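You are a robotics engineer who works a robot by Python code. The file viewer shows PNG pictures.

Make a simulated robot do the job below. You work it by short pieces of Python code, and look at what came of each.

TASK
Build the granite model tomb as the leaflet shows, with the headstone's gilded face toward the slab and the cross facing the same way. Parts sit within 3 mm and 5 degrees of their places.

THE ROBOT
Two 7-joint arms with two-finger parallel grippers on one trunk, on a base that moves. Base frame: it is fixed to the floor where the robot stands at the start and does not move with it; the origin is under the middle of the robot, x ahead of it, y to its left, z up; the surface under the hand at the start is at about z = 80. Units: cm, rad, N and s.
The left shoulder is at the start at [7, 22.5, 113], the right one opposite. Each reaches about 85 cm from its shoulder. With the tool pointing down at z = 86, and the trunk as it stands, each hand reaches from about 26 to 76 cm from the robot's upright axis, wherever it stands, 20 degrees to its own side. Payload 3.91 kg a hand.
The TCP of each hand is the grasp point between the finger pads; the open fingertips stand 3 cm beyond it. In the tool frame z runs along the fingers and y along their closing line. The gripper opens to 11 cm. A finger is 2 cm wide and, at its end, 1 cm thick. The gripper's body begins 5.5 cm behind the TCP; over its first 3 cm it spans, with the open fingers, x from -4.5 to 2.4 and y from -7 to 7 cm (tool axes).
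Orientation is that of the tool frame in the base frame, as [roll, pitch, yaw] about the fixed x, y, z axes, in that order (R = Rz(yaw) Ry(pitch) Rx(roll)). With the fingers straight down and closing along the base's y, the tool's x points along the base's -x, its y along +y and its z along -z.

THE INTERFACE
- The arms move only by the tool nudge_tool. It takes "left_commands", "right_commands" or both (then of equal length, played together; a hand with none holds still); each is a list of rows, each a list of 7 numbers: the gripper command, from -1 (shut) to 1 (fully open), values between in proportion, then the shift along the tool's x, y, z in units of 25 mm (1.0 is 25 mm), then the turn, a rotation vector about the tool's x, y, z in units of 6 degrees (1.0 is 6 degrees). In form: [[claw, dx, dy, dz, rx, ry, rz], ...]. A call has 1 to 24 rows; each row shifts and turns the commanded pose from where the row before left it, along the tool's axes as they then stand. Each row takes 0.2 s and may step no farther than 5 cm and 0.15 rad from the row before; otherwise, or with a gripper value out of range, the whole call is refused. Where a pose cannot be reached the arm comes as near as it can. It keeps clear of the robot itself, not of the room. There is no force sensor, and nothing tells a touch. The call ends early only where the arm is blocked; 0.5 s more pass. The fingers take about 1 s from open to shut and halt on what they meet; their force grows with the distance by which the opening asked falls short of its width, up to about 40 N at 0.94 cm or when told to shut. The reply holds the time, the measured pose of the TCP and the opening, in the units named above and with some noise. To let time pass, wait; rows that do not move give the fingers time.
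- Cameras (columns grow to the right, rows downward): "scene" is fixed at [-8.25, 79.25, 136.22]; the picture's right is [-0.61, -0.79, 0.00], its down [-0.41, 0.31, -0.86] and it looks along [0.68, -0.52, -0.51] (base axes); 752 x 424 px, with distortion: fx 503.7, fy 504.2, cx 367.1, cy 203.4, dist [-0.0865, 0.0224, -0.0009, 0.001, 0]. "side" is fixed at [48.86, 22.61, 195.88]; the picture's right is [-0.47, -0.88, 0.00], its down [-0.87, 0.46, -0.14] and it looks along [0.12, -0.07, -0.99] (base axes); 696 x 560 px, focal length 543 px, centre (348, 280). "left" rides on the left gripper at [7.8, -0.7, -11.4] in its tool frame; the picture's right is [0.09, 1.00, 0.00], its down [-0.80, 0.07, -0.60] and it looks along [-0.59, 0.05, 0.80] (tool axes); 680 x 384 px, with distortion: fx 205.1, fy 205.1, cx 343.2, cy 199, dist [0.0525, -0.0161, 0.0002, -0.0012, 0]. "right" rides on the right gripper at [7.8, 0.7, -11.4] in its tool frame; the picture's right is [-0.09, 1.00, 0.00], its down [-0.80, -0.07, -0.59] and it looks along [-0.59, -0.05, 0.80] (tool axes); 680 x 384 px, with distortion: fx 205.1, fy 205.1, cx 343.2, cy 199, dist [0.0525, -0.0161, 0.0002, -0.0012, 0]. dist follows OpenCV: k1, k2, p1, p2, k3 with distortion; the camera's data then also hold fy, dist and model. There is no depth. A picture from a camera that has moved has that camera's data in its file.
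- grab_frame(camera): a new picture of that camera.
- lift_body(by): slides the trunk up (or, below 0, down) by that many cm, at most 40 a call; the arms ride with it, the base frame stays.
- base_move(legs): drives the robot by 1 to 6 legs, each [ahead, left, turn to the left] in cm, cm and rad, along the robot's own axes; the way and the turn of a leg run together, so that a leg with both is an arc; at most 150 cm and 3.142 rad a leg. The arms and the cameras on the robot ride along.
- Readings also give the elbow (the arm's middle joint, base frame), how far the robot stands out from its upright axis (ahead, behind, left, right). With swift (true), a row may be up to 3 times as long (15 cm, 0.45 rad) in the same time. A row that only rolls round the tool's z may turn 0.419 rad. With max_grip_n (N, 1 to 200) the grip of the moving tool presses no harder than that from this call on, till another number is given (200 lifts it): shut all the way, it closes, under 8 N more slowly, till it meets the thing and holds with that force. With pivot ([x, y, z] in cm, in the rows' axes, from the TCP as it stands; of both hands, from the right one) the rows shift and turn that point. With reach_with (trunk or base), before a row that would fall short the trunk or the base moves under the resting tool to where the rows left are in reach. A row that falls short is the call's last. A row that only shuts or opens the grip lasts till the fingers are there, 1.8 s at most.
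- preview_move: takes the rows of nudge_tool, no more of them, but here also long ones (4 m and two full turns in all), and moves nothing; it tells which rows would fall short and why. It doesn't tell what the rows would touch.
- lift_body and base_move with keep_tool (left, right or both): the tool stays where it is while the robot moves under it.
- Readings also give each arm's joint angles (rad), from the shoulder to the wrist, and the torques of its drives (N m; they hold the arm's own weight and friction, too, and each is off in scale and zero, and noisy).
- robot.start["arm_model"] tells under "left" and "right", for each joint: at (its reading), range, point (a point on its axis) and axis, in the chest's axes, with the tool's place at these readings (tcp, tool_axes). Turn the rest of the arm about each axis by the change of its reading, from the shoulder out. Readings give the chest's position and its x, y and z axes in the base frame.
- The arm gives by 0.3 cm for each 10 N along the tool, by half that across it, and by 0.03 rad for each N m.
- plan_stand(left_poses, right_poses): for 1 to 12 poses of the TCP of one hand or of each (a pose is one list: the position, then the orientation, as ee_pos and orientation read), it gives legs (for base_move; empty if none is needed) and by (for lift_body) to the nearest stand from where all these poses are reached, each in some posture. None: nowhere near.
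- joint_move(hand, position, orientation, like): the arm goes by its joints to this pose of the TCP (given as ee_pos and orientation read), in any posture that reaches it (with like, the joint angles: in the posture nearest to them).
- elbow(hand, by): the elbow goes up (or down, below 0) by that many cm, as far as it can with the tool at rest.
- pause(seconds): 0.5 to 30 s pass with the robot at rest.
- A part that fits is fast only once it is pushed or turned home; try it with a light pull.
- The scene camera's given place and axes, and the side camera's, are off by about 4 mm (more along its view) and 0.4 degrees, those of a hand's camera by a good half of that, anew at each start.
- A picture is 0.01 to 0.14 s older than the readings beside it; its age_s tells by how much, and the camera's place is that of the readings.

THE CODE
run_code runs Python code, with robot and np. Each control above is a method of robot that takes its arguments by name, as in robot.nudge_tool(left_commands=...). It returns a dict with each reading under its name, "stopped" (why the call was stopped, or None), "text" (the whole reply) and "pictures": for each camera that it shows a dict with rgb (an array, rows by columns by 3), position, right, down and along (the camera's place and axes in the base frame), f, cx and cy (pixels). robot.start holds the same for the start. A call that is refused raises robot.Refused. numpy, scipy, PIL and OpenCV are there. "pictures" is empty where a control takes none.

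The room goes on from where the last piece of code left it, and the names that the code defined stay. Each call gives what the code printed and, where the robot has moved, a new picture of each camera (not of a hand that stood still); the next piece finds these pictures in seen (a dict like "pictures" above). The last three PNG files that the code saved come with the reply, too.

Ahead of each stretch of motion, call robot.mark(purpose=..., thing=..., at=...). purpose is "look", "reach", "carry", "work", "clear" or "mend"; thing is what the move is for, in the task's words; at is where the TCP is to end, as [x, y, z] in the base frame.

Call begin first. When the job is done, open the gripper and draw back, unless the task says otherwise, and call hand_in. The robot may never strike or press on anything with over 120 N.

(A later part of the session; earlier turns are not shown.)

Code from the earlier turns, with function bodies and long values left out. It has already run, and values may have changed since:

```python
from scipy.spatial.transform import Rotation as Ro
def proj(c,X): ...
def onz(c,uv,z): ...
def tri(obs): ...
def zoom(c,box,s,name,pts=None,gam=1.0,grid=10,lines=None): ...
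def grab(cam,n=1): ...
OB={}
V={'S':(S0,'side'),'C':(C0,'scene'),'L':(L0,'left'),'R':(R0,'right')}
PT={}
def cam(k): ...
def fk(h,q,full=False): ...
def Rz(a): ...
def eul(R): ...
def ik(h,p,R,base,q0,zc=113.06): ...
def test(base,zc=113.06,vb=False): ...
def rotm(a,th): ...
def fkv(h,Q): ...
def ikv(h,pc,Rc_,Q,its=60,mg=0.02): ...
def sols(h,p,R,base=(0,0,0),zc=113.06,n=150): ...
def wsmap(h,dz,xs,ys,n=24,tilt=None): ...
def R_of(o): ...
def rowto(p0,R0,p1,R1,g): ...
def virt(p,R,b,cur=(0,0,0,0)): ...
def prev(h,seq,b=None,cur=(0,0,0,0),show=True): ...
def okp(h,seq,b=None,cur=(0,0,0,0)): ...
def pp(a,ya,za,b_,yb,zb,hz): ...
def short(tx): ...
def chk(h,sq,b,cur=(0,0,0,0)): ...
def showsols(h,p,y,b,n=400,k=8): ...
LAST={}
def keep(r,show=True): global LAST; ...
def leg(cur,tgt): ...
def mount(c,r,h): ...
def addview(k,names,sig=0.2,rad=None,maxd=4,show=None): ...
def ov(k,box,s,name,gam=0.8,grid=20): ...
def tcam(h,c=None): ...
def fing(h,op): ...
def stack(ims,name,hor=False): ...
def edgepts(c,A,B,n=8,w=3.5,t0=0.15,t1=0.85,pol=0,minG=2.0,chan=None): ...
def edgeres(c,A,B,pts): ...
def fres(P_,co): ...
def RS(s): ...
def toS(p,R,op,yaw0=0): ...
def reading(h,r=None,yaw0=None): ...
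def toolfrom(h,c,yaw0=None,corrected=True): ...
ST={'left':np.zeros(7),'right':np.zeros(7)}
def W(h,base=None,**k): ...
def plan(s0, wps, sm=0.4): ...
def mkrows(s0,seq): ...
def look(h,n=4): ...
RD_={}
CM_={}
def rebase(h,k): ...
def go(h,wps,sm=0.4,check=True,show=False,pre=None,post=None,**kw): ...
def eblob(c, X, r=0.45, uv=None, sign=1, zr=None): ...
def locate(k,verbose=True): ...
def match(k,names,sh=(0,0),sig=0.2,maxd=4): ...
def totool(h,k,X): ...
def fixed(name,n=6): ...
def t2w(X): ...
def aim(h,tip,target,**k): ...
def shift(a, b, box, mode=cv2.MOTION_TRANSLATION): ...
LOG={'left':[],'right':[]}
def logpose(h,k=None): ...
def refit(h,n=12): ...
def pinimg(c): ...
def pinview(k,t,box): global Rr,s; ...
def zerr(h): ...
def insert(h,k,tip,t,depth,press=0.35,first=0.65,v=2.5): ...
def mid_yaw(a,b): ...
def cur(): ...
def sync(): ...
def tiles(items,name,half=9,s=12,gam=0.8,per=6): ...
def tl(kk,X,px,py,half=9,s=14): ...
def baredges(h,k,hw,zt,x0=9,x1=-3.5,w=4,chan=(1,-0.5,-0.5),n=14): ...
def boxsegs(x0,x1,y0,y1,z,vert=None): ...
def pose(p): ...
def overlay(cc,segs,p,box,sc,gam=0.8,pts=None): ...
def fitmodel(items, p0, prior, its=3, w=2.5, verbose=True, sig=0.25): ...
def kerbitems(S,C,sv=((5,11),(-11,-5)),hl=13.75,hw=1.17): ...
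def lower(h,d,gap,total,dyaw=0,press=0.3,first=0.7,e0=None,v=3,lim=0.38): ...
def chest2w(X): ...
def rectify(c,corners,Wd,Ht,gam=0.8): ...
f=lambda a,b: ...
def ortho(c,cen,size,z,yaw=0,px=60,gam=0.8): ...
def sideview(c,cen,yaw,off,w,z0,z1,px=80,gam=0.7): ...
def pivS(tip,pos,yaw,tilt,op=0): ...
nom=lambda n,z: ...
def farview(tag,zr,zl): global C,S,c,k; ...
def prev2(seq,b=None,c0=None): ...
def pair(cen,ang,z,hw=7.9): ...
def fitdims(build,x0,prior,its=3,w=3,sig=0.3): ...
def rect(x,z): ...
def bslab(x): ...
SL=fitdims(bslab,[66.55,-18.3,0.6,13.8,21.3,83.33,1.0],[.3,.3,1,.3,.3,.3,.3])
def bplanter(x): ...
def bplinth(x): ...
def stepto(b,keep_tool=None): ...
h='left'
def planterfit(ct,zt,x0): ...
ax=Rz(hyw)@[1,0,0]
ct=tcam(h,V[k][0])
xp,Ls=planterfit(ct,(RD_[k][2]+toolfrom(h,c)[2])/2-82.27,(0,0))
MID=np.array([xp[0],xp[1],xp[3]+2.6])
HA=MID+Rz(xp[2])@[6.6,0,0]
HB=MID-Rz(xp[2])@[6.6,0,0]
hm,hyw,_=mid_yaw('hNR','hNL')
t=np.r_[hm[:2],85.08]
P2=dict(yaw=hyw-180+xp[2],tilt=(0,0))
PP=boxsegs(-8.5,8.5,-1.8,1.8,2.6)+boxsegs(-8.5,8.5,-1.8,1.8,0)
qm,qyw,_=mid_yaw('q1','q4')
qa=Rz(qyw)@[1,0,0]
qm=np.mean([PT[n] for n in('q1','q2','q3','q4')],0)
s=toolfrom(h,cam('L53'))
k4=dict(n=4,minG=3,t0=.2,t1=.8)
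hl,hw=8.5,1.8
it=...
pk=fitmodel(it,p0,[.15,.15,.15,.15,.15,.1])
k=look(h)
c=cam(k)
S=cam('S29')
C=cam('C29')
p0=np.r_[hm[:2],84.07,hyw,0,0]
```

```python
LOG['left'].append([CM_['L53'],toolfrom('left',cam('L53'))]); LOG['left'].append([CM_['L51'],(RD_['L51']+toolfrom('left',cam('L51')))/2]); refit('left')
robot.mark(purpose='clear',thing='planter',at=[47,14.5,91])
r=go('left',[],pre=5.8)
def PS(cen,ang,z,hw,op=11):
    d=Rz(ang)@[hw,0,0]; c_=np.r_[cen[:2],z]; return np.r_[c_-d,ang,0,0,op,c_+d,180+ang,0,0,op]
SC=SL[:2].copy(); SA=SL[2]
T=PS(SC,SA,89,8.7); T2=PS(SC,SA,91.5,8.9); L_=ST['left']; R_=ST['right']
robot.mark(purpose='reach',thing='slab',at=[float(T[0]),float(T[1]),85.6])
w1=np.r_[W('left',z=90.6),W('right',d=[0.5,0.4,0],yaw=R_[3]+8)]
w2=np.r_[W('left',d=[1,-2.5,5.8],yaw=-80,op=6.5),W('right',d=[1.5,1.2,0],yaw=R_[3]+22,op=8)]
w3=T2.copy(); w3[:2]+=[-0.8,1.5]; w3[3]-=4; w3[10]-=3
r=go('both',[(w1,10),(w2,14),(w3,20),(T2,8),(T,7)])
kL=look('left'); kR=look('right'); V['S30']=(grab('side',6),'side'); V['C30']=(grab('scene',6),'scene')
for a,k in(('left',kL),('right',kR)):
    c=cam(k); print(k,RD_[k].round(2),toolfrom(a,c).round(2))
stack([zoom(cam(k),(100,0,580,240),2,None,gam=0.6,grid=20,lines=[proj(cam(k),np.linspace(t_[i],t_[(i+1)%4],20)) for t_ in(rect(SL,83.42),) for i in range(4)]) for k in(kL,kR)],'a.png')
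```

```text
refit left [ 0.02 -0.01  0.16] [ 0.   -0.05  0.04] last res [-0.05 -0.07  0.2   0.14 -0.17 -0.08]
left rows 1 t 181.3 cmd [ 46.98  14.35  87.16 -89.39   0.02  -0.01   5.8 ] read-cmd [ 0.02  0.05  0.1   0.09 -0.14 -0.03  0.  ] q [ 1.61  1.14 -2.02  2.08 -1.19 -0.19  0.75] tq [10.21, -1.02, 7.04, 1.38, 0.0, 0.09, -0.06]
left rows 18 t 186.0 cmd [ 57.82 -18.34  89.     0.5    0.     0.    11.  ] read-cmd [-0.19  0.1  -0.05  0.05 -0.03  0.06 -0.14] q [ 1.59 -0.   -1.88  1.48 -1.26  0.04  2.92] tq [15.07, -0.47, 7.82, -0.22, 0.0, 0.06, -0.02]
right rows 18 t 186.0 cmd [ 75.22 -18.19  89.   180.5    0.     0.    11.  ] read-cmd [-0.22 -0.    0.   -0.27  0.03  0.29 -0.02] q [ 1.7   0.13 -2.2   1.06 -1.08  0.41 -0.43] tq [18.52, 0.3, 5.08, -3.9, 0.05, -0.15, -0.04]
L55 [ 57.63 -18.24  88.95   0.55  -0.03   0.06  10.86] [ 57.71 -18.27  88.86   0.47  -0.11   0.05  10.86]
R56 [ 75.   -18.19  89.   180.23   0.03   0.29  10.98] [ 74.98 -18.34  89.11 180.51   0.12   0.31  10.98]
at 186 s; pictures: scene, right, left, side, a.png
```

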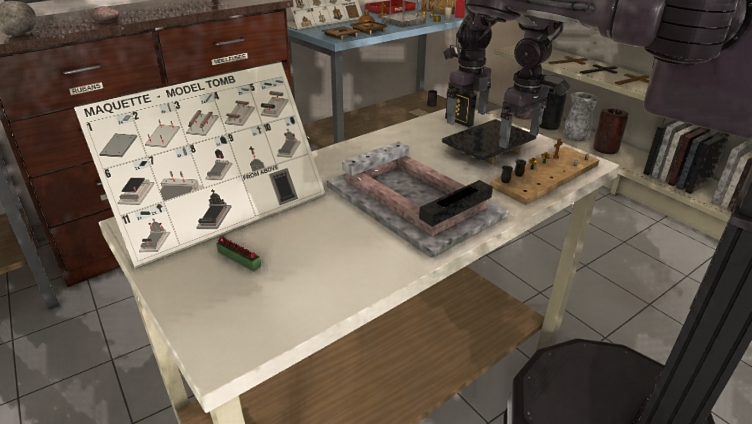

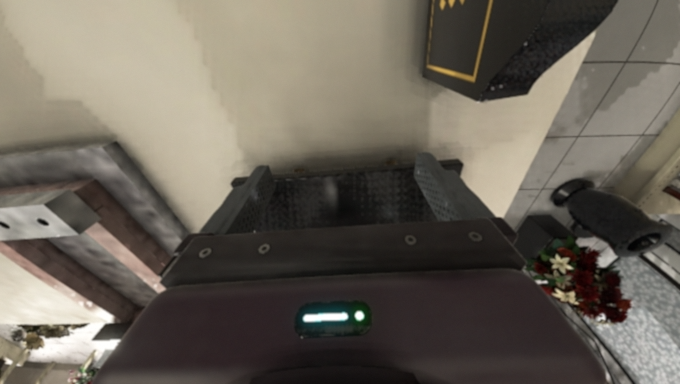

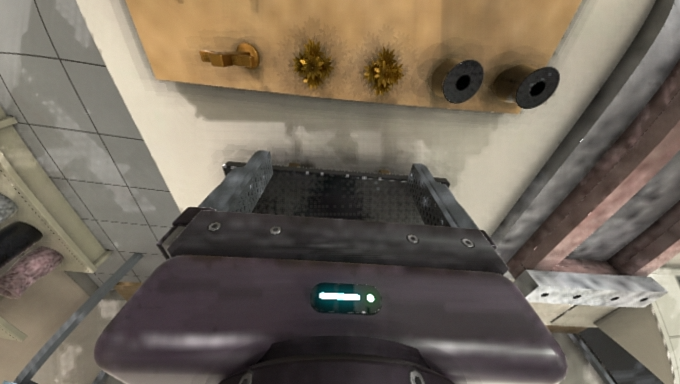

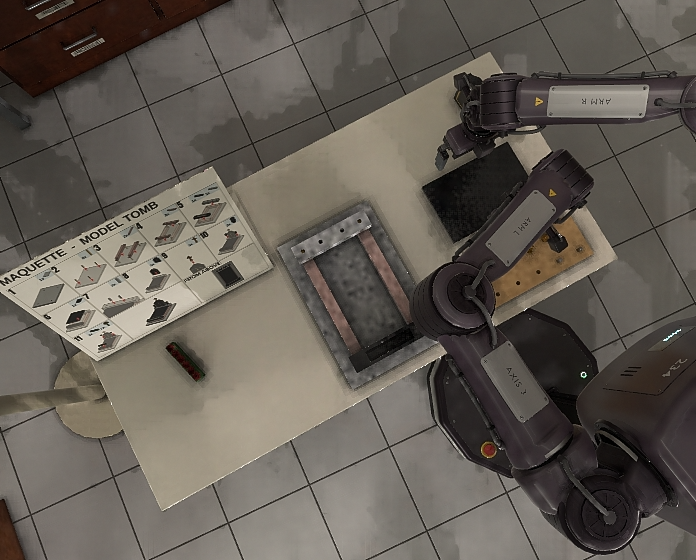

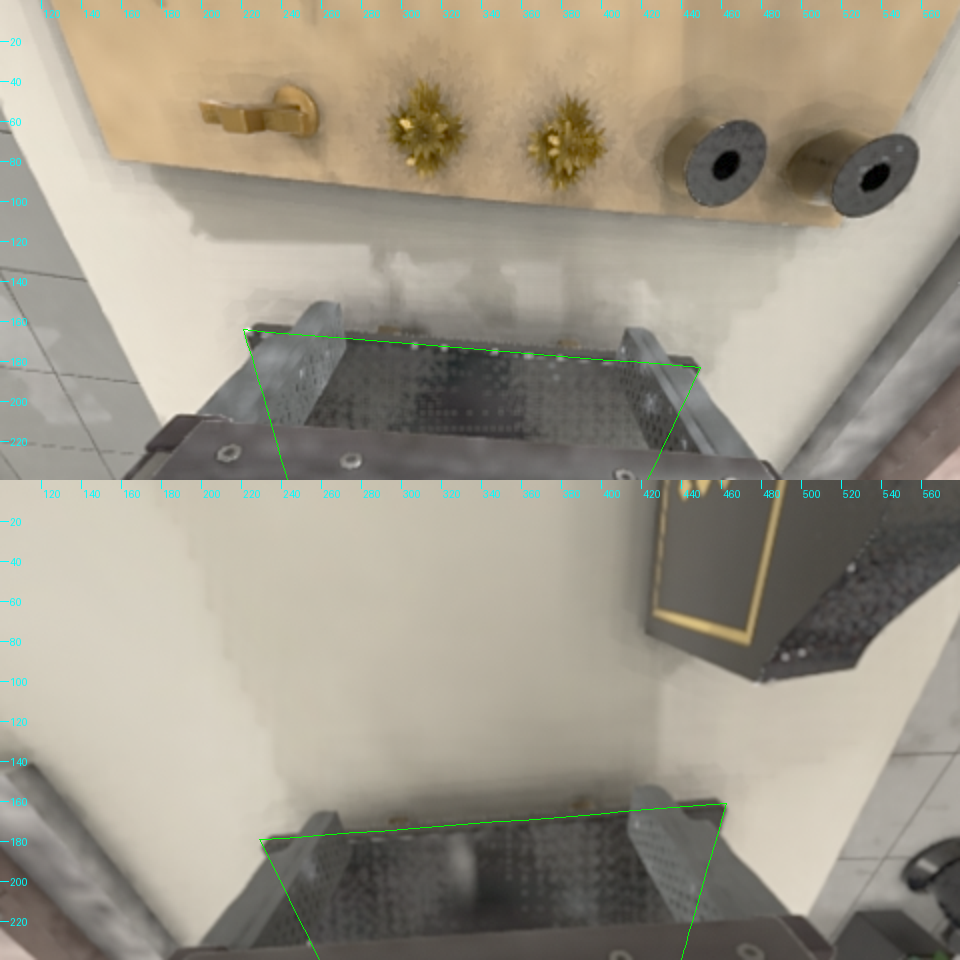

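```python
def slabfit(h,k,x0,w=3.5,pz=0.15):
    # slab in the tool frame: x of its side face, y of its middle, z of its top, yaw, roll (deg)
    ct=tcam(h,V[k][0]); L2=10.6
    def bb(x):
        R=Ro.from_euler('zx',[x[3],x[4]],degrees=True).as_matrix(); T=lambda p:R@np.array(p,float)+x[:3]; kk=dict(n=6,minG=4,t0=0.1,t1=0.9)
        it=[(ct,T((0,-3.2,1)),T((0,3.2,1)),dict(n=10,minG=4))]
        for s_ in(-1,1):
            it+=[(ct,T((0,s_*9.2,1)),T((0,s_*10.4,1)),dict(n=4,minG=4)),(ct,T((-0.1,s_*L2,0)),T((-1.0,s_*L2,0)),dict(n=4,minG=4)),(ct,T((0,s_*L2,0.15)),T((0,s_*L2,0.85)),dict(n=3,minG=4))]
        return it
    x=fitdims(bb,list(x0)+[0,0],[.3,.3,pz,1,0.3],w=w); return x,zoom(ct,(170,140,520,235),4,None,gam=0.6,grid=20,lines=[proj(ct,np.linspace(A,B,5)) for _,A,B,_ in bb(x)])
match(kL,['v1','v2']); locate(kL); match(kR,['q1','q2'],maxd=6); locate(kR); ims=[]
for a,k,sg in(('left',kL,-1),('right',kR,1)):
    e=np.r_[SC,83.42]+Rz(SA)@[sg*6.9,0,0]; x0=totool(a,k,e); print(a,x0); x,im=slabfit(a,k,x0); ims.append(im); logpose(a,k)
stack(ims,'a.png')
```

```text
L55 corr [0.01 0.01 0.  ] [ 0.   -0.03 -0.07] res {'v1': (0.0, 0.0), 'v2': (-0.0, -0.0)} 
  tool [ 57.64 -18.27  88.9    0.47  -0.1    0.06  10.86]
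no match q2 [  0.998 221.926] None
R56 corr [ 0.03 -0.04  0.04] [-0.08 -0.22 -0.1 ] res {'q1': (-0.0, -0.0)} 
  tool [ 75.23 -18.27  89.05 180.45   0.12   0.28  10.98]
left [-1.982 -0.058  5.476]
fit [-1.997 -0.021  5.443 -0.267  0.006] sd [0.02 0.04 0.02 0.18 0.29]
   ['10:-0.0', '4:0.3', '4:0.2', '3:0.8', '4:-0.3', '4:-0.4', '3:-0.3']
right [-1.785 -0.067  5.644]
fit [-1.741 -0.121  5.56  -0.268  0.031] sd [0.01 0.04 0.02 0.17 0.3 ]
   ['8:0.3', '4:0.2', '3:-0.0', '3:0.1', '4:-0.2', '4:-0.1', '3:-0.1']
at 186 s; pictures: a.png
```

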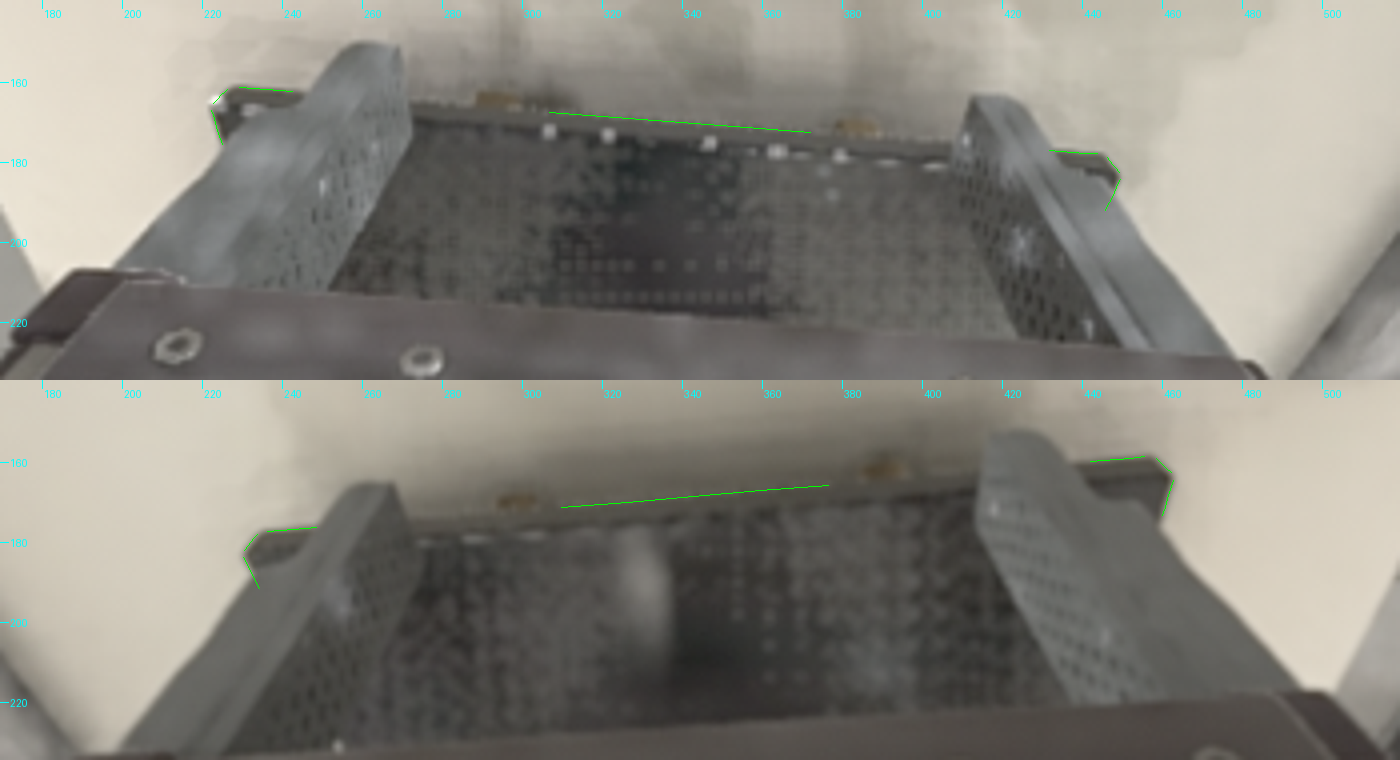

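```python
u_=Rz(SA)@[1,0,0]
def two(dl,dzl,dr,dzr,dyaw=0,bl=None,br=None):
    a=W('left',bl,d=u_*dl+[0,0,dzl]); b_=W('right',br,d=-u_*dr+[0,0,dzr]); a[3]+=dyaw; b_[3]+=dyaw; return np.r_[a,b_]
tq0={a:np.array(LAST[a+'_joint torques']) for a in ST}
r=go('both',[(two(0.35,-2.6,0.1,-2.7,0.25),5),(two(0.55,-3.3,0.3,-3.42,0.25),2.5),(two(1.58,-3.3,1.33,-3.42,0.25),1.5)])
kL=look('left'); kR=look('right'); ims=[]; V['S31']=(grab('side',6),'side'); V['C31']=(grab('scene',6),'scene')
def wrench(a,tq0):
    q=np.array(LAST[a+'_joint angles']); P_,T_,pts,axs=fk(a,q,True); J=np.cross(axs,P_-pts)/100
    F=np.linalg.lstsq(J[:6],-(np.array(LAST[a+'_joint torques'])-tq0)[:6],rcond=None)[0]; return (Rz(cur()[2])@F).round(1)
for a,k in(('left',kL),('right',kR)):
    print(a,k,RD_[k].round(2),'force on hand',wrench(a,tq0[a])); x,im=slabfit(a,k,(-1,0,2.15)); ims.append(im)
stack(ims+[zoom(cam('C31'),(435,95,555,170),8,None,gam=0.7)],'a.png')
```

```text
left rows 10 t 188.2 cmd [ 59.4  -18.32  85.7    0.75   0.     0.    11.  ] read-cmd [-0.88 -0.04 -0.03 -0.26  0.25  0.98 -0.14] q [ 1.52 -0.05 -1.94  1.36 -1.21  0.03  2.84] tq [20.68, 3.0, 7.78, -6.78, 2.2, -3.87, -0.25]
right rows 10 t 188.2 cmd [ 73.89 -18.2   85.58 180.75   0.     0.    11.  ] read-cmd [ 0.53 -0.07  0.14 -0.29  0.1  -1.15  0.  ] q [ 1.62  0.12 -2.22  1.04 -1.01  0.33 -0.41] tq [12.7, -2.39, 5.56, 2.43, -1.84, 2.77, 0.02]
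left L57 [ 58.52 -18.36  85.67   0.49   0.25   0.98  10.86] force on hand [-20.1   2.3   6.1]
fit [-1.205  0.076  2.22  -0.166  0.033] sd [0.01 0.04 0.01 0.19 0.29]
   ['9:0.2', '4:0.3', '4:0.2', '3:0.2', '4:-0.2', '4:-0.1', '3:-0.1']
right R58 [ 74.42 -18.27  85.72 180.46   0.1   -1.15  11.  ] force on hand [17.3  1.3 -1.8]
fit [-1.206 -0.129  2.094  0.174  0.007] sd [0.01 0.05 0.01 0.2  0.29]
   ['10:0.3', '4:0.2', '4:0.1', '3:0.0', '4:-0.2', '4:-0.0', '3:-0.1']
at 188 s; pictures: scene, right, left, side, a.png
```

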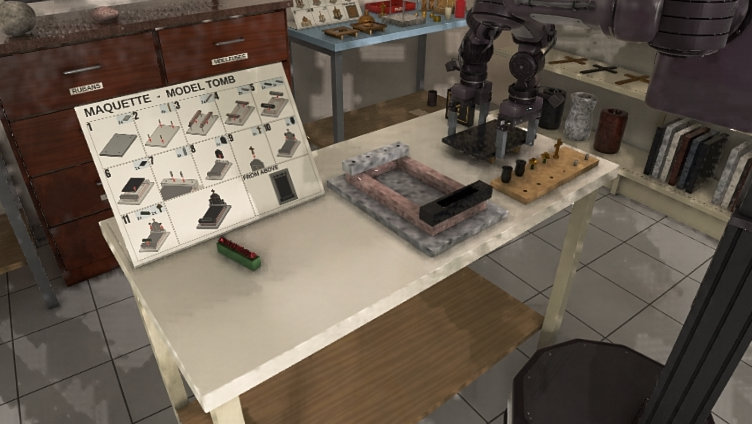

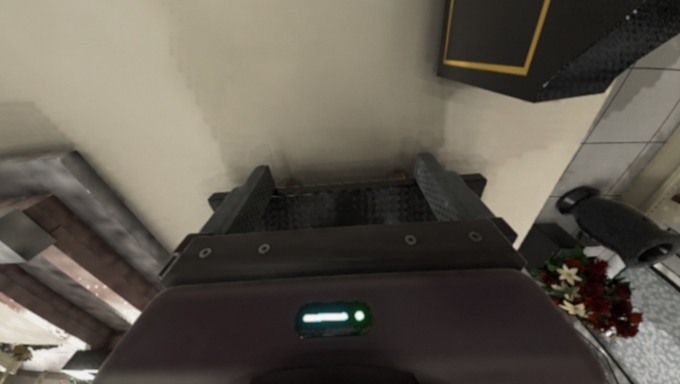

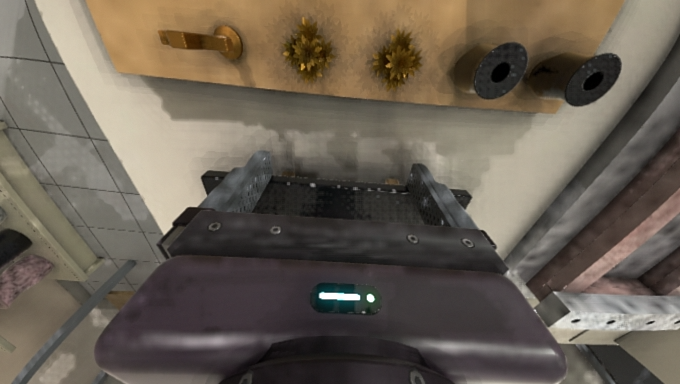

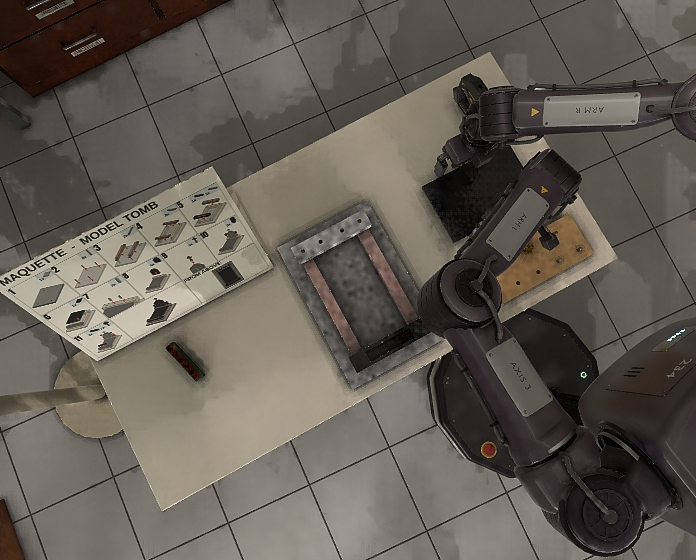

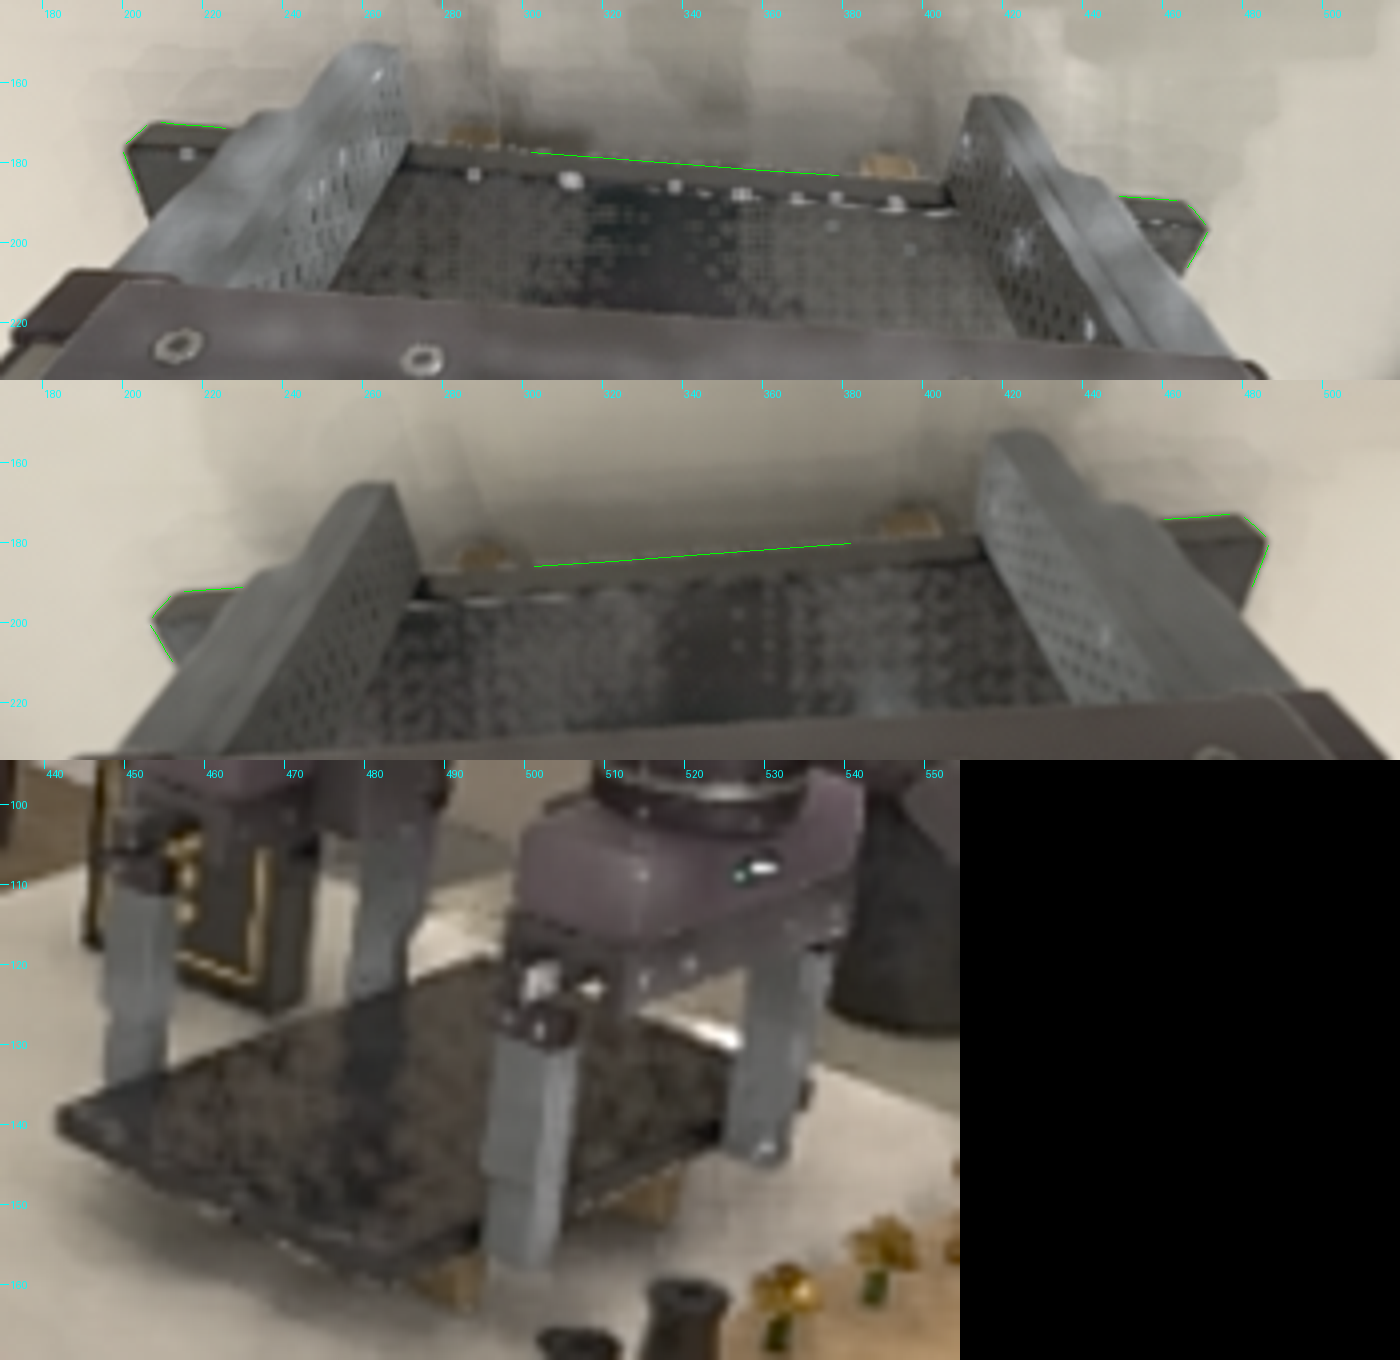

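```python
robot.mark(purpose='carry',thing='slab',at=[59.6,22.6,87.3])
tq1={a:np.array(LAST[a+'_joint torques']) for a in ST}
w=two(0.25,0,0.25,0); w[5]=-1.2; w[12]=1.2
w2=w.copy(); w2[2]+=1.7; w2[9]+=1.7
r=go('both',[(w,1.0),(w2,2.5)])
kL=look('left'); kR=look('right'); ims=[]; V['S32']=(grab('side',6),'side'); V['C32']=(grab('scene',6),'scene')
for a,k in(('left',kL),('right',kR)):
    print(a,k,RD_[k].round(2),'force on hand',wrench(a,tq0[a])); x,im=slabfit(a,k,(-1.2,0,2.15)); ims.append(im)
stack(ims+[zoom(cam('C32'),(435,95,555,170),6,None,gam=0.7)],'a.png')
```

```text
left rows 7 t 189.9 cmd [ 59.65 -18.32  87.4    0.75   0.    -1.2   11.  ] read-cmd [-0.97 -0.19 -0.39 -0.43  0.03  1.77 -0.14] q [ 1.54 -0.04 -1.92  1.4  -1.23  0.03  2.86] tq [25.8, 5.29, 10.31, -7.64, 1.45, -4.39, 0.03]
right rows 7 t 189.9 cmd [ 73.64 -18.2   87.28 180.75   0.     1.2   11.  ] read-cmd [ 0.95 -0.05 -0.15 -0.3  -0.03 -1.83  0.01] q [ 1.65  0.13 -2.2   1.07 -1.04  0.34 -0.41] tq [13.89, -3.24, 7.1, 3.8, -2.48, 3.94, -0.16]
left L59 [ 58.68 -18.51  87.01   0.32   0.03   0.57  10.86] force on hand [-21.4  -1.7  -7.2]
fit [-1.2    0.086  2.206 -0.125  0.009] sd [0.01 0.04 0.01 0.19 0.29]
   ['10:0.1', '4:0.2', '4:0.1', '3:0.2', '4:-0.2', '4:-0.1', '3:-0.1']
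right R60 [ 74.59 -18.25  87.13 180.46  -0.03  -0.63  11.01] force on hand [23.5  1.7 -8.3]
fit [-1.198 -0.153  2.25   0.079  0.005] sd [0.01 0.05 0.01 0.19 0.29]
   ['10:0.2', '4:0.1', '4:0.0', '3:-0.0', '4:-0.2', '4:-0.1', '3:-0.1']
at 190 s; pictures: scene, right, left, side, a.png
```

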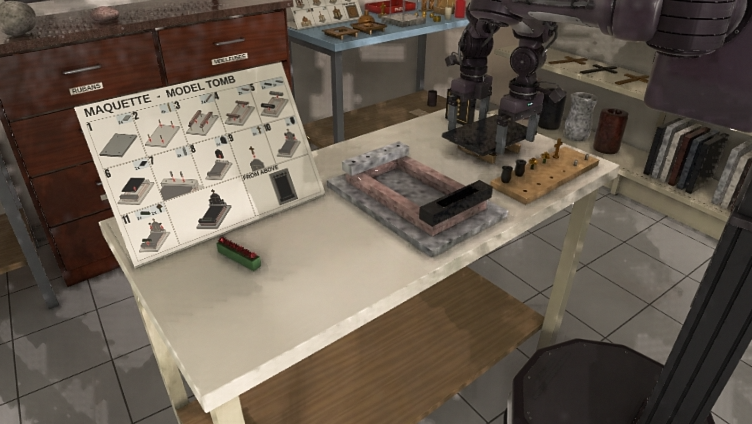

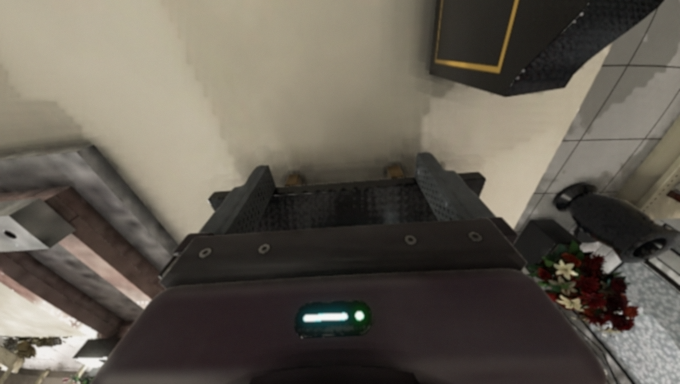

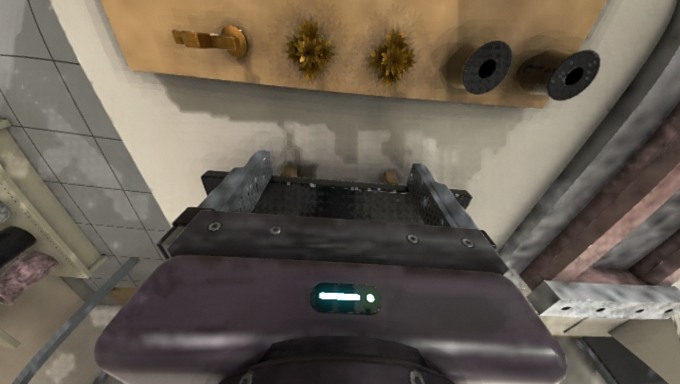

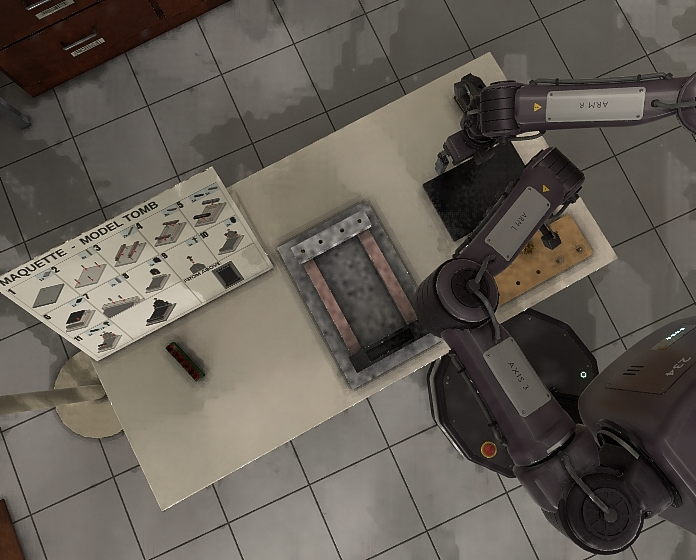

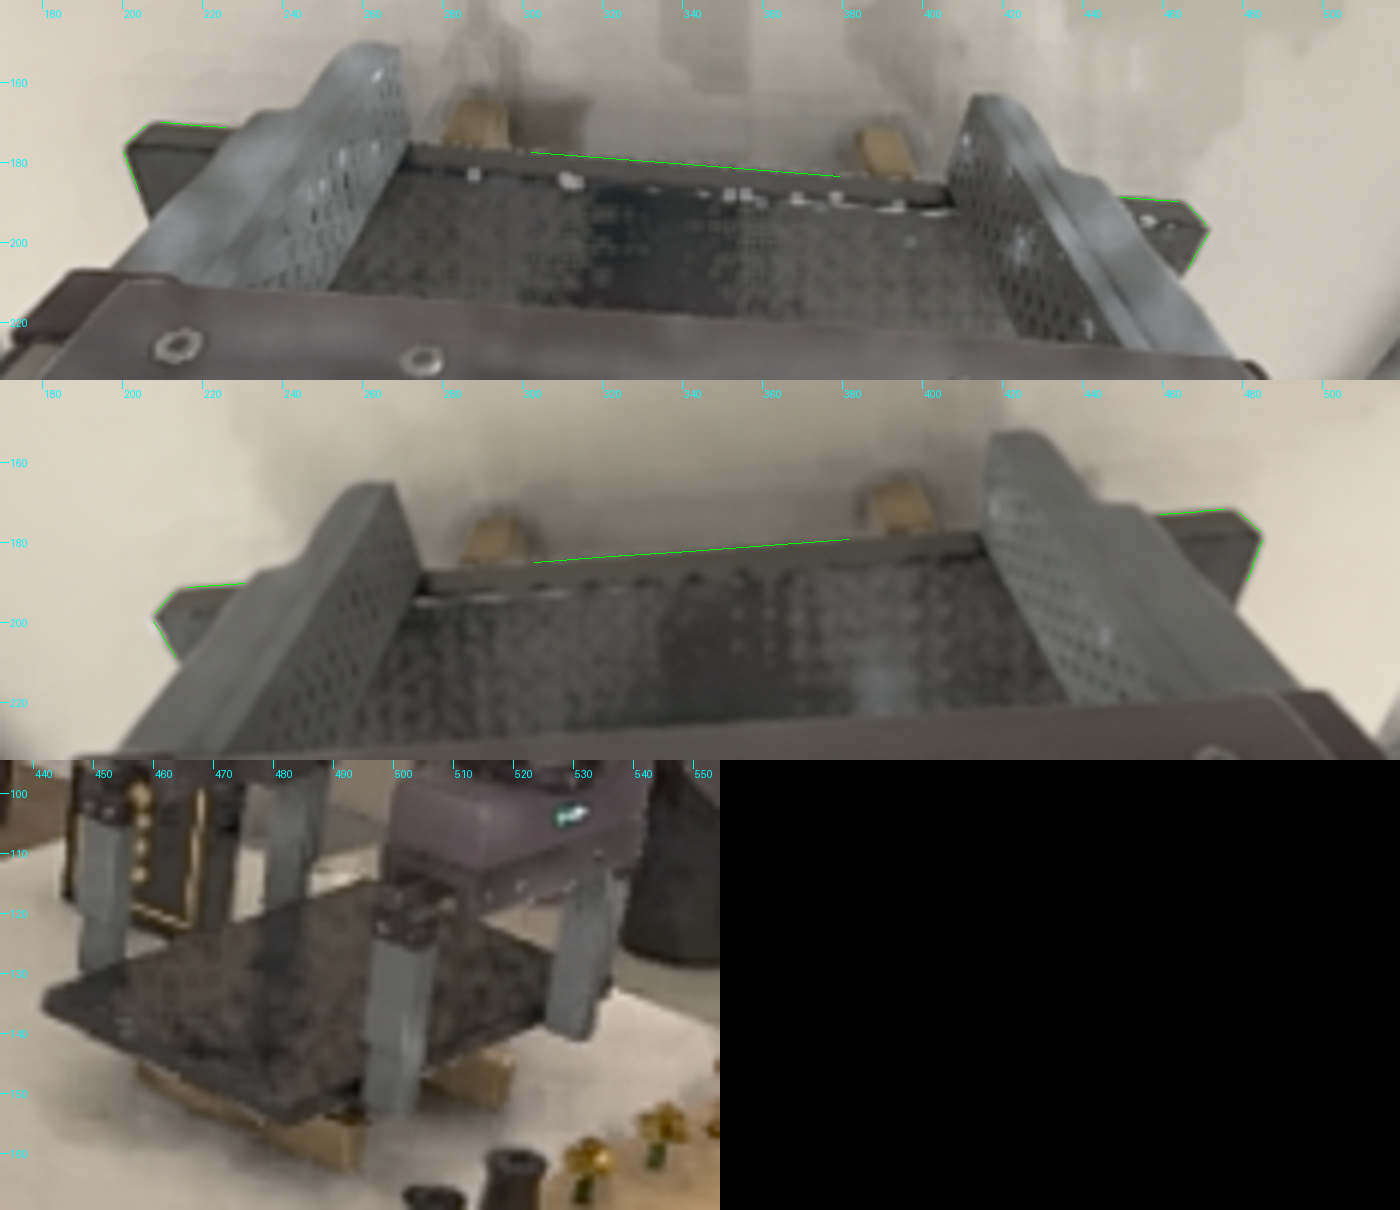

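```python
sync()
def seqR(extra=False):
    sq=[((52,-12,92),130)]+pp((45.86,-25.95),90,84.4,(72.26,12.24),90,89.5,89.6)[:3]+[((60,-10,92),90),((72.26,12.24,92),90),((72.26,12.24,89.5),90),((60,-10,92),90),((46,-31,88),90),((46,-31,84.4),90),((46,-31,88),90),((60,-10,92),90),((72.2,17.24,92),90),((72.2,17.24,89.5),90)]
    sq+=[((84.6,-26.8,97),180),((84.6,-26.8,90),180),((84.6,-26.8,98),180),((72.2,14.7,101),270),((72.2,14.7,97),270),((72.2,14.7,104),270),((51.3,-26,93),180),((51.3,-26,87),180)]
    return sq
vsq=[((52,-12,92),130),((51.3,-26,87),90),((51.3,-26,92),90),((72.2,14.7,107),90),((72.2,14.7,103),90),((51.2,-5.9,90),250),((51.2,-5.9,85.5),250),((66,20,94),270),((72.1,21.3,94),270),((72.1,21.3,90.5),270),((66,20,94),270),((51.4,-21,89),270),((51.4,-21,85.5),270),((66,20,98),270),((72.1,21.3,97),270),((72.1,21.3,94),270)]
for b in[(14,3,12,11.7),(15,2,12,11.7),(15,4,10,11.7),(16,5,8,11.7),(15,5,12,11.7),(16,3,14,11.7),(16,7,8,11.7),(14,0,14,11.7)]:
    print(b,'|',short(okp('right',seqR(),b,cur())[1]),'|',short(okp('right',vsq,b,cur())[1]))
```

```text
(14, 3, 12, 11.7) | row 6, 7, 8, 13, 14, 15, 21, 22 (row 6: the arm would meet the other arm; s | row 4, 5, 6, 7, 8, 9, 10, 11, 12, 13, 14, 15, 16 (row 4: the arm would meet
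(15, 2, 12, 11.7) | row 1, 2, 3, 4, 5, 6, 7, 8, 13, 14, 15, 21, 22 (row 1: the arm would meet t | row 1, 2, 3, 4, 5, 6, 7, 8, 9, 10, 11, 12, 13, 14, 15, 16 (row 1: the arm w
(15, 4, 10, 11.7) | row 6, 7, 8, 13, 14, 15, 21, 22 (row 6: the arm would meet the other arm; s | row 4, 5, 6, 7, 8, 9, 10, 11, 12, 13, 14, 15, 16 (row 4: the arm would meet
(16, 5, 8, 11.7) | row 1, 2, 3, 4, 5, 6, 7, 8, 13, 14, 15, 21, 22 (row 1: the arm would meet t | row 1, 2, 4, 5, 6, 7, 8, 9, 10, 11, 12, 14, 15, 16 (row 1: the arm would me
(15, 5, 12, 11.7) | row 6, 7, 8, 13, 14, 15, 21, 22 (row 6: the arm would meet the other arm; s | row 4, 5, 6, 7, 8, 9, 10, 11, 12, 14, 15, 16 (row 4: the arm would meet the
(16, 3, 14, 11.7) | row 1, 6, 7, 8, 13, 14, 15, 21, 22 (row 1: the arm would meet the other arm | row 1, 4, 5, 6, 7, 8, 9, 10, 11, 12, 13, 14, 15, 16 (row 1: the arm would m
(16, 7, 8, 11.7) | row 6, 7, 8, 13, 14, 15, 21, 22 (row 6: the arm would meet the other arm; s | row 4, 5, 6, 7, 8, 9, 10, 11, 12, 13, 14, 15, 16 (row 4: the arm would meet
(14, 0, 14, 11.7) | row 1, 2, 3, 4, 5, 6, 7, 8, 13, 14, 15, 21, 22 (row 1: the arm would meet t | row 1, 2, 3, 4, 5, 6, 7, 8, 9, 10, 11, 12, 13, 14, 15, 16 (row 1: the arm w
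at 190 s; pictures: scene, side
```

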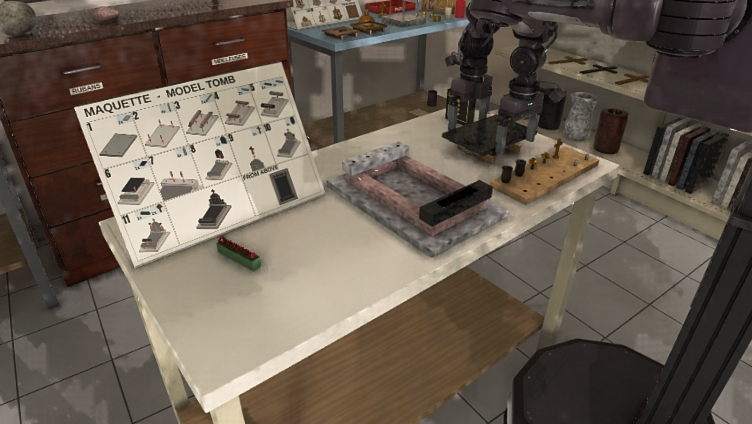

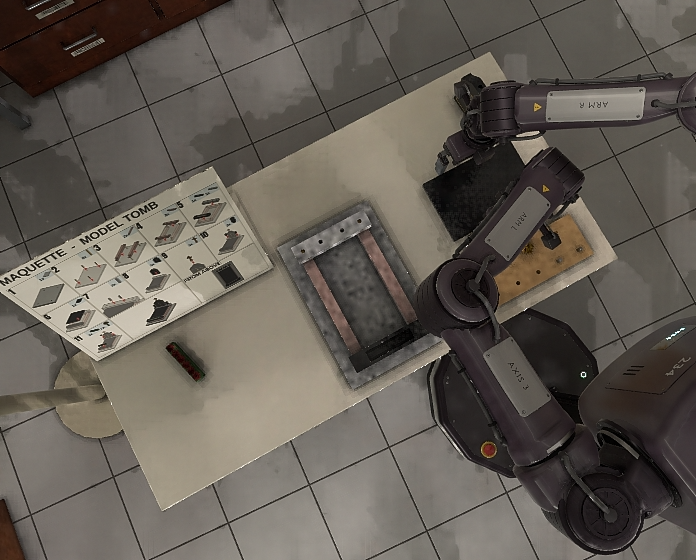

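```python
from PIL import Image
for n in ('scene','side'):
    c=robot.grab_frame(camera=n)['pictures'][n]; Image.fromarray(c['rgb']).resize((c['rgb'].shape[1]*2,c['rgb'].shape[0]*2),Image.LANCZOS).save(n+'.png')
```

```text
at 190 s; pictures: scene.png, side.png
```

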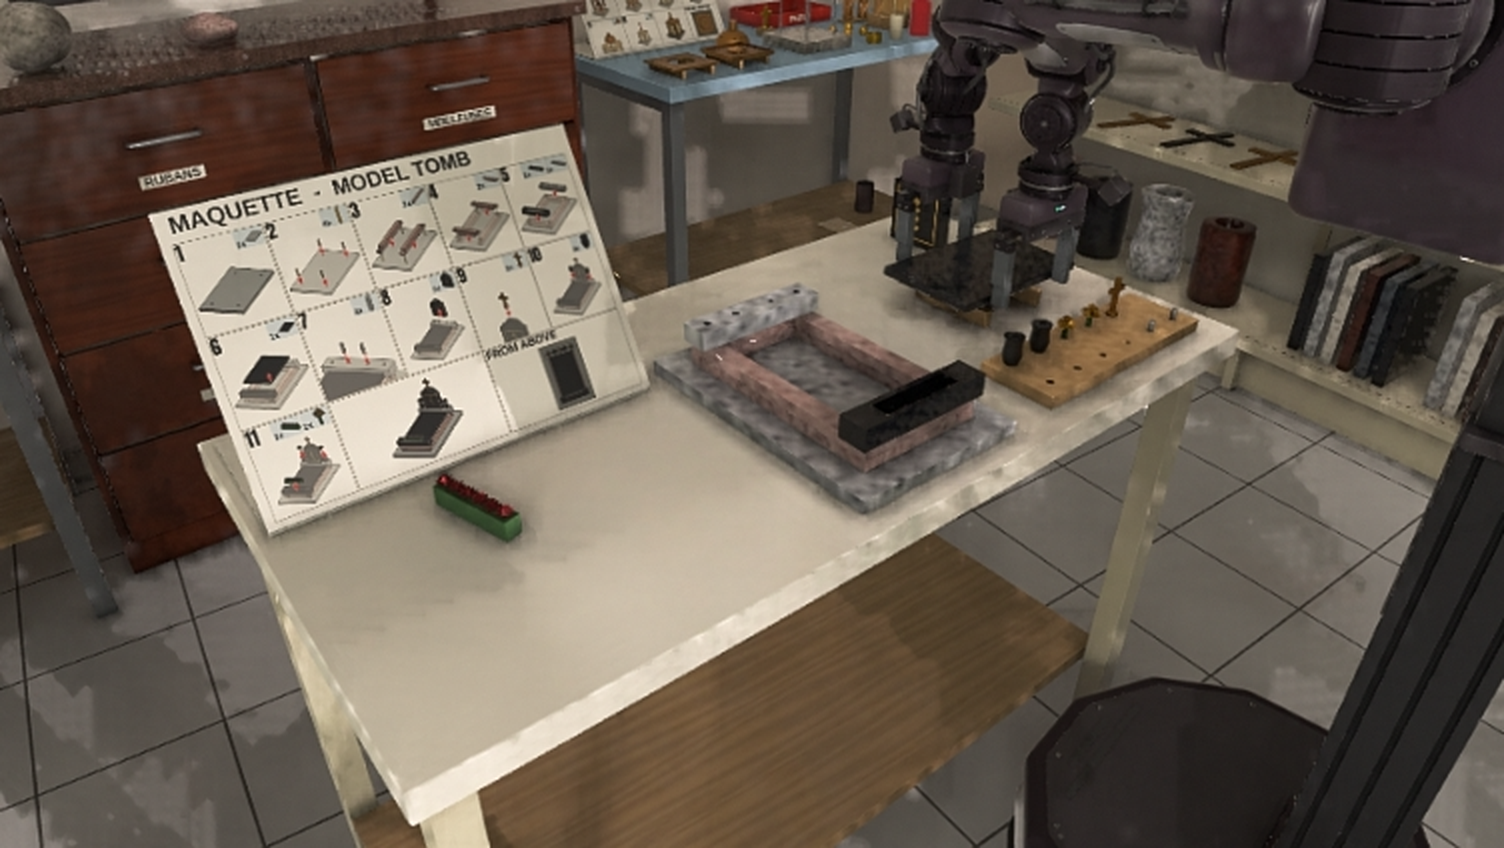

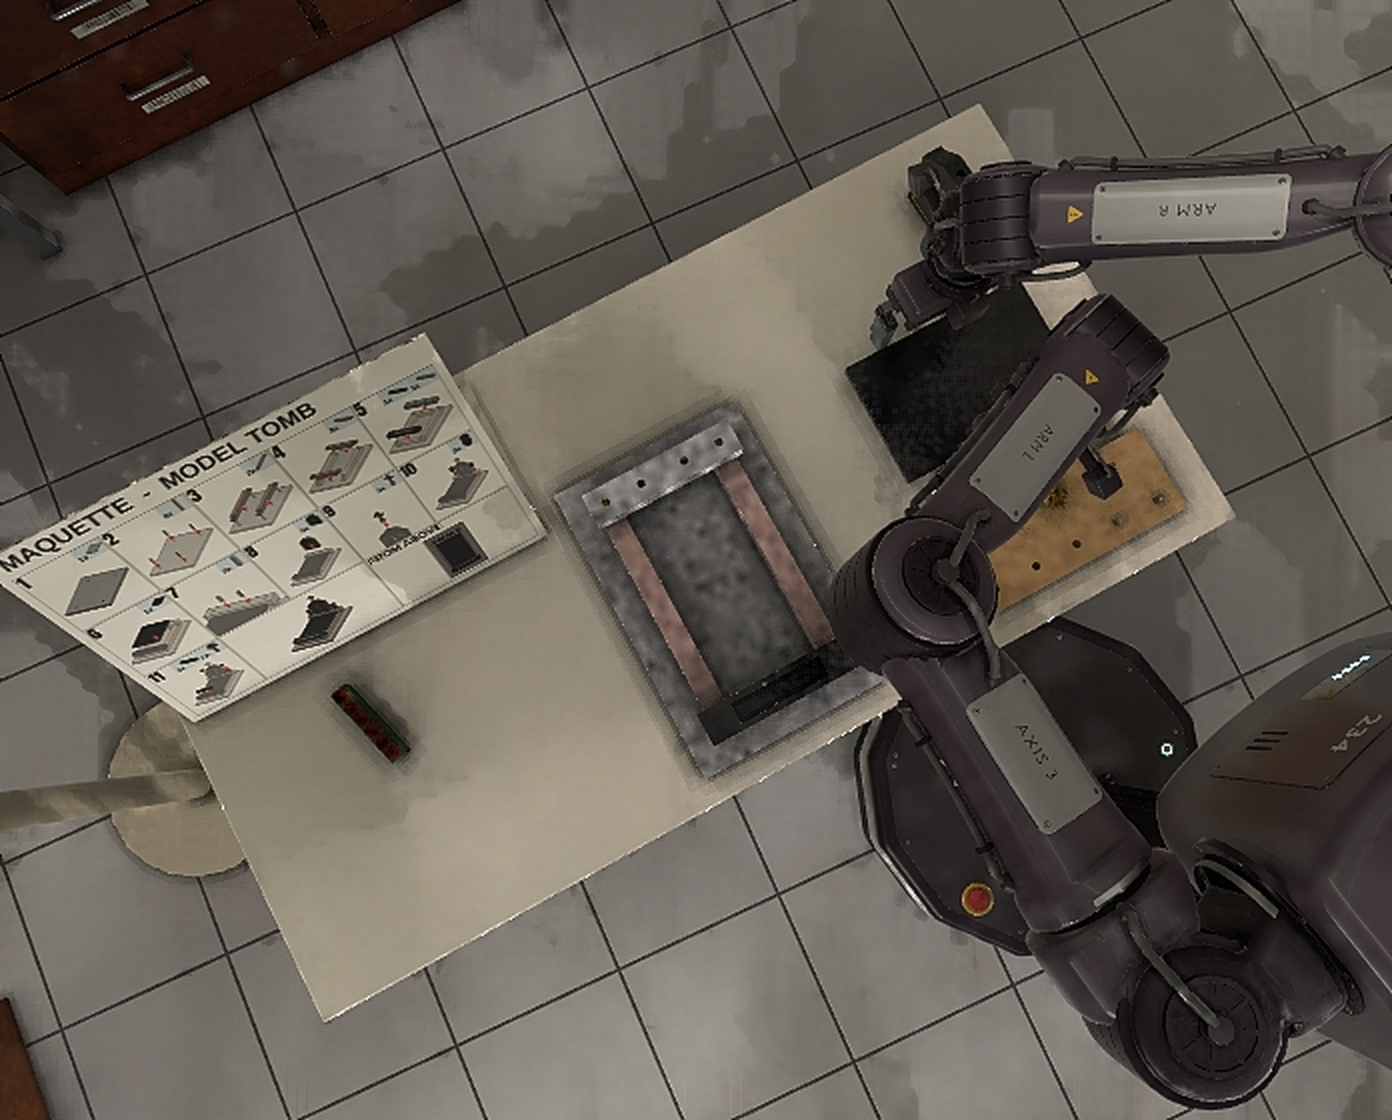

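```python
sync()
c0=cur(); print(c0)
def wpt(b,p): return Rz(b[2])@np.array(p,float)+[b[0],b[1],0]
def tryR(b,sq):
    park=(wpt(b,(45,32,100)),b[2]-60)
    seq=[(park,(wpt(b,(50,-15,95)),b[2]+130))]+[(park,e) for e in sq]
    return prev2(seq,b,c0)
SQ={'dw':[((45.86,-25.95,88),90),((45.86,-25.95,84.4),90),((45.86,-25.95,88),90),((72.26,12.24,92),90),((72.26,12.24,89.5),90),((46,-31,88),90),((46,-31,84.4),90),((46,-31,88),90),((72.2,17.24,92),90),((72.2,17.24,89.5),90)],
'hs':[((84.6,-26.8,97),183),((84.6,-26.8,90),183),((84.6,-26.8,98),183),((72.2,14.7,101),271),((72.2,14.7,97),271),((72.2,14.7,104),271)],
'cr':[((51.3,-26,93),90),((51.3,-26,87),90),((51.3,-26,93),90),((72.2,14.7,107),90),((72.2,14.7,103),90)],
'v1':[((51.2,-11,90),90),((51.2,-11,85.5),90),((51.2,-11,92),90),((72.3,8.15,94),90),((72.3,8.15,90.5),90)],
'v4':[((51.2,-5.9,90),250),((51.2,-5.9,85.5),250),((66,20,94),270),((72.1,21.3,94),270),((72.1,21.3,90.5),270)]}
import re
for b in [(16,3,12,11.7),(14,3,12,11.7),(15,5,10,11.7),(16,7,6,11.7),(16,10,0,11.7),(15,0,16,11.7),(17,8,10,11.7)]:
    out=[]
    for n,sq in SQ.items():
        try:
            tx=tryR(b,sq); out.append(n+(':ok' if 'would fall short' not in tx else ':'+str(re.findall(r'[Rr]ows? [\d, and-]+',tx)[:3])))
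        except Exception as e: out.append(n+' ERR '+str(e)[:60])
    print(b,out)
print(tx)
```

```text
(np.float64(15.354980157654966), np.float64(-18.57292316070975), np.float64(9.050671601733328), np.float64(12.009999999999991))
(16, 3, 12, 11.7) ['dw:ok', 'hs:ok', 'cr:ok', 'v1:ok', "v4:['row 6 ', 'row 6', 'rows a']"]
(14, 3, 12, 11.7) ['dw:ok', 'hs:ok', 'cr:ok', 'v1:ok', "v4:['row 5, 6 ', 'row 5', 'rows a']"]
(15, 5, 10, 11.7) ['dw:ok', 'hs:ok', 'cr:ok', 'v1:ok', "v4:['row 6 ', 'row 6', 'rows a']"]
(16, 7, 6, 11.7) ['dw:ok', 'hs:ok', 'cr:ok', 'v1:ok', "v4:['row 5, 6 ', 'row 5', 'rows a']"]
(16, 10, 0, 11.7) ['dw:ok', "hs:['row 2, 3, 4, 5 ', 'row 2', 'rows a']", 'cr:ok', 'v1:ok', "v4:['row 5, 6 ', 'row 5', 'rows a']"]
(15, 0, 16, 11.7) ['dw:ok', 'hs:ok', 'cr:ok', 'v1:ok', "v4:['row 5, 6 ', 'row 5', 'rows a']"]
(17, 8, 10, 11.7) ['dw:ok', 'hs:ok', 'cr:ok', 'v1:ok', 'v4:ok']
every row is in reach
at 190 s; pictures: scene, side
```

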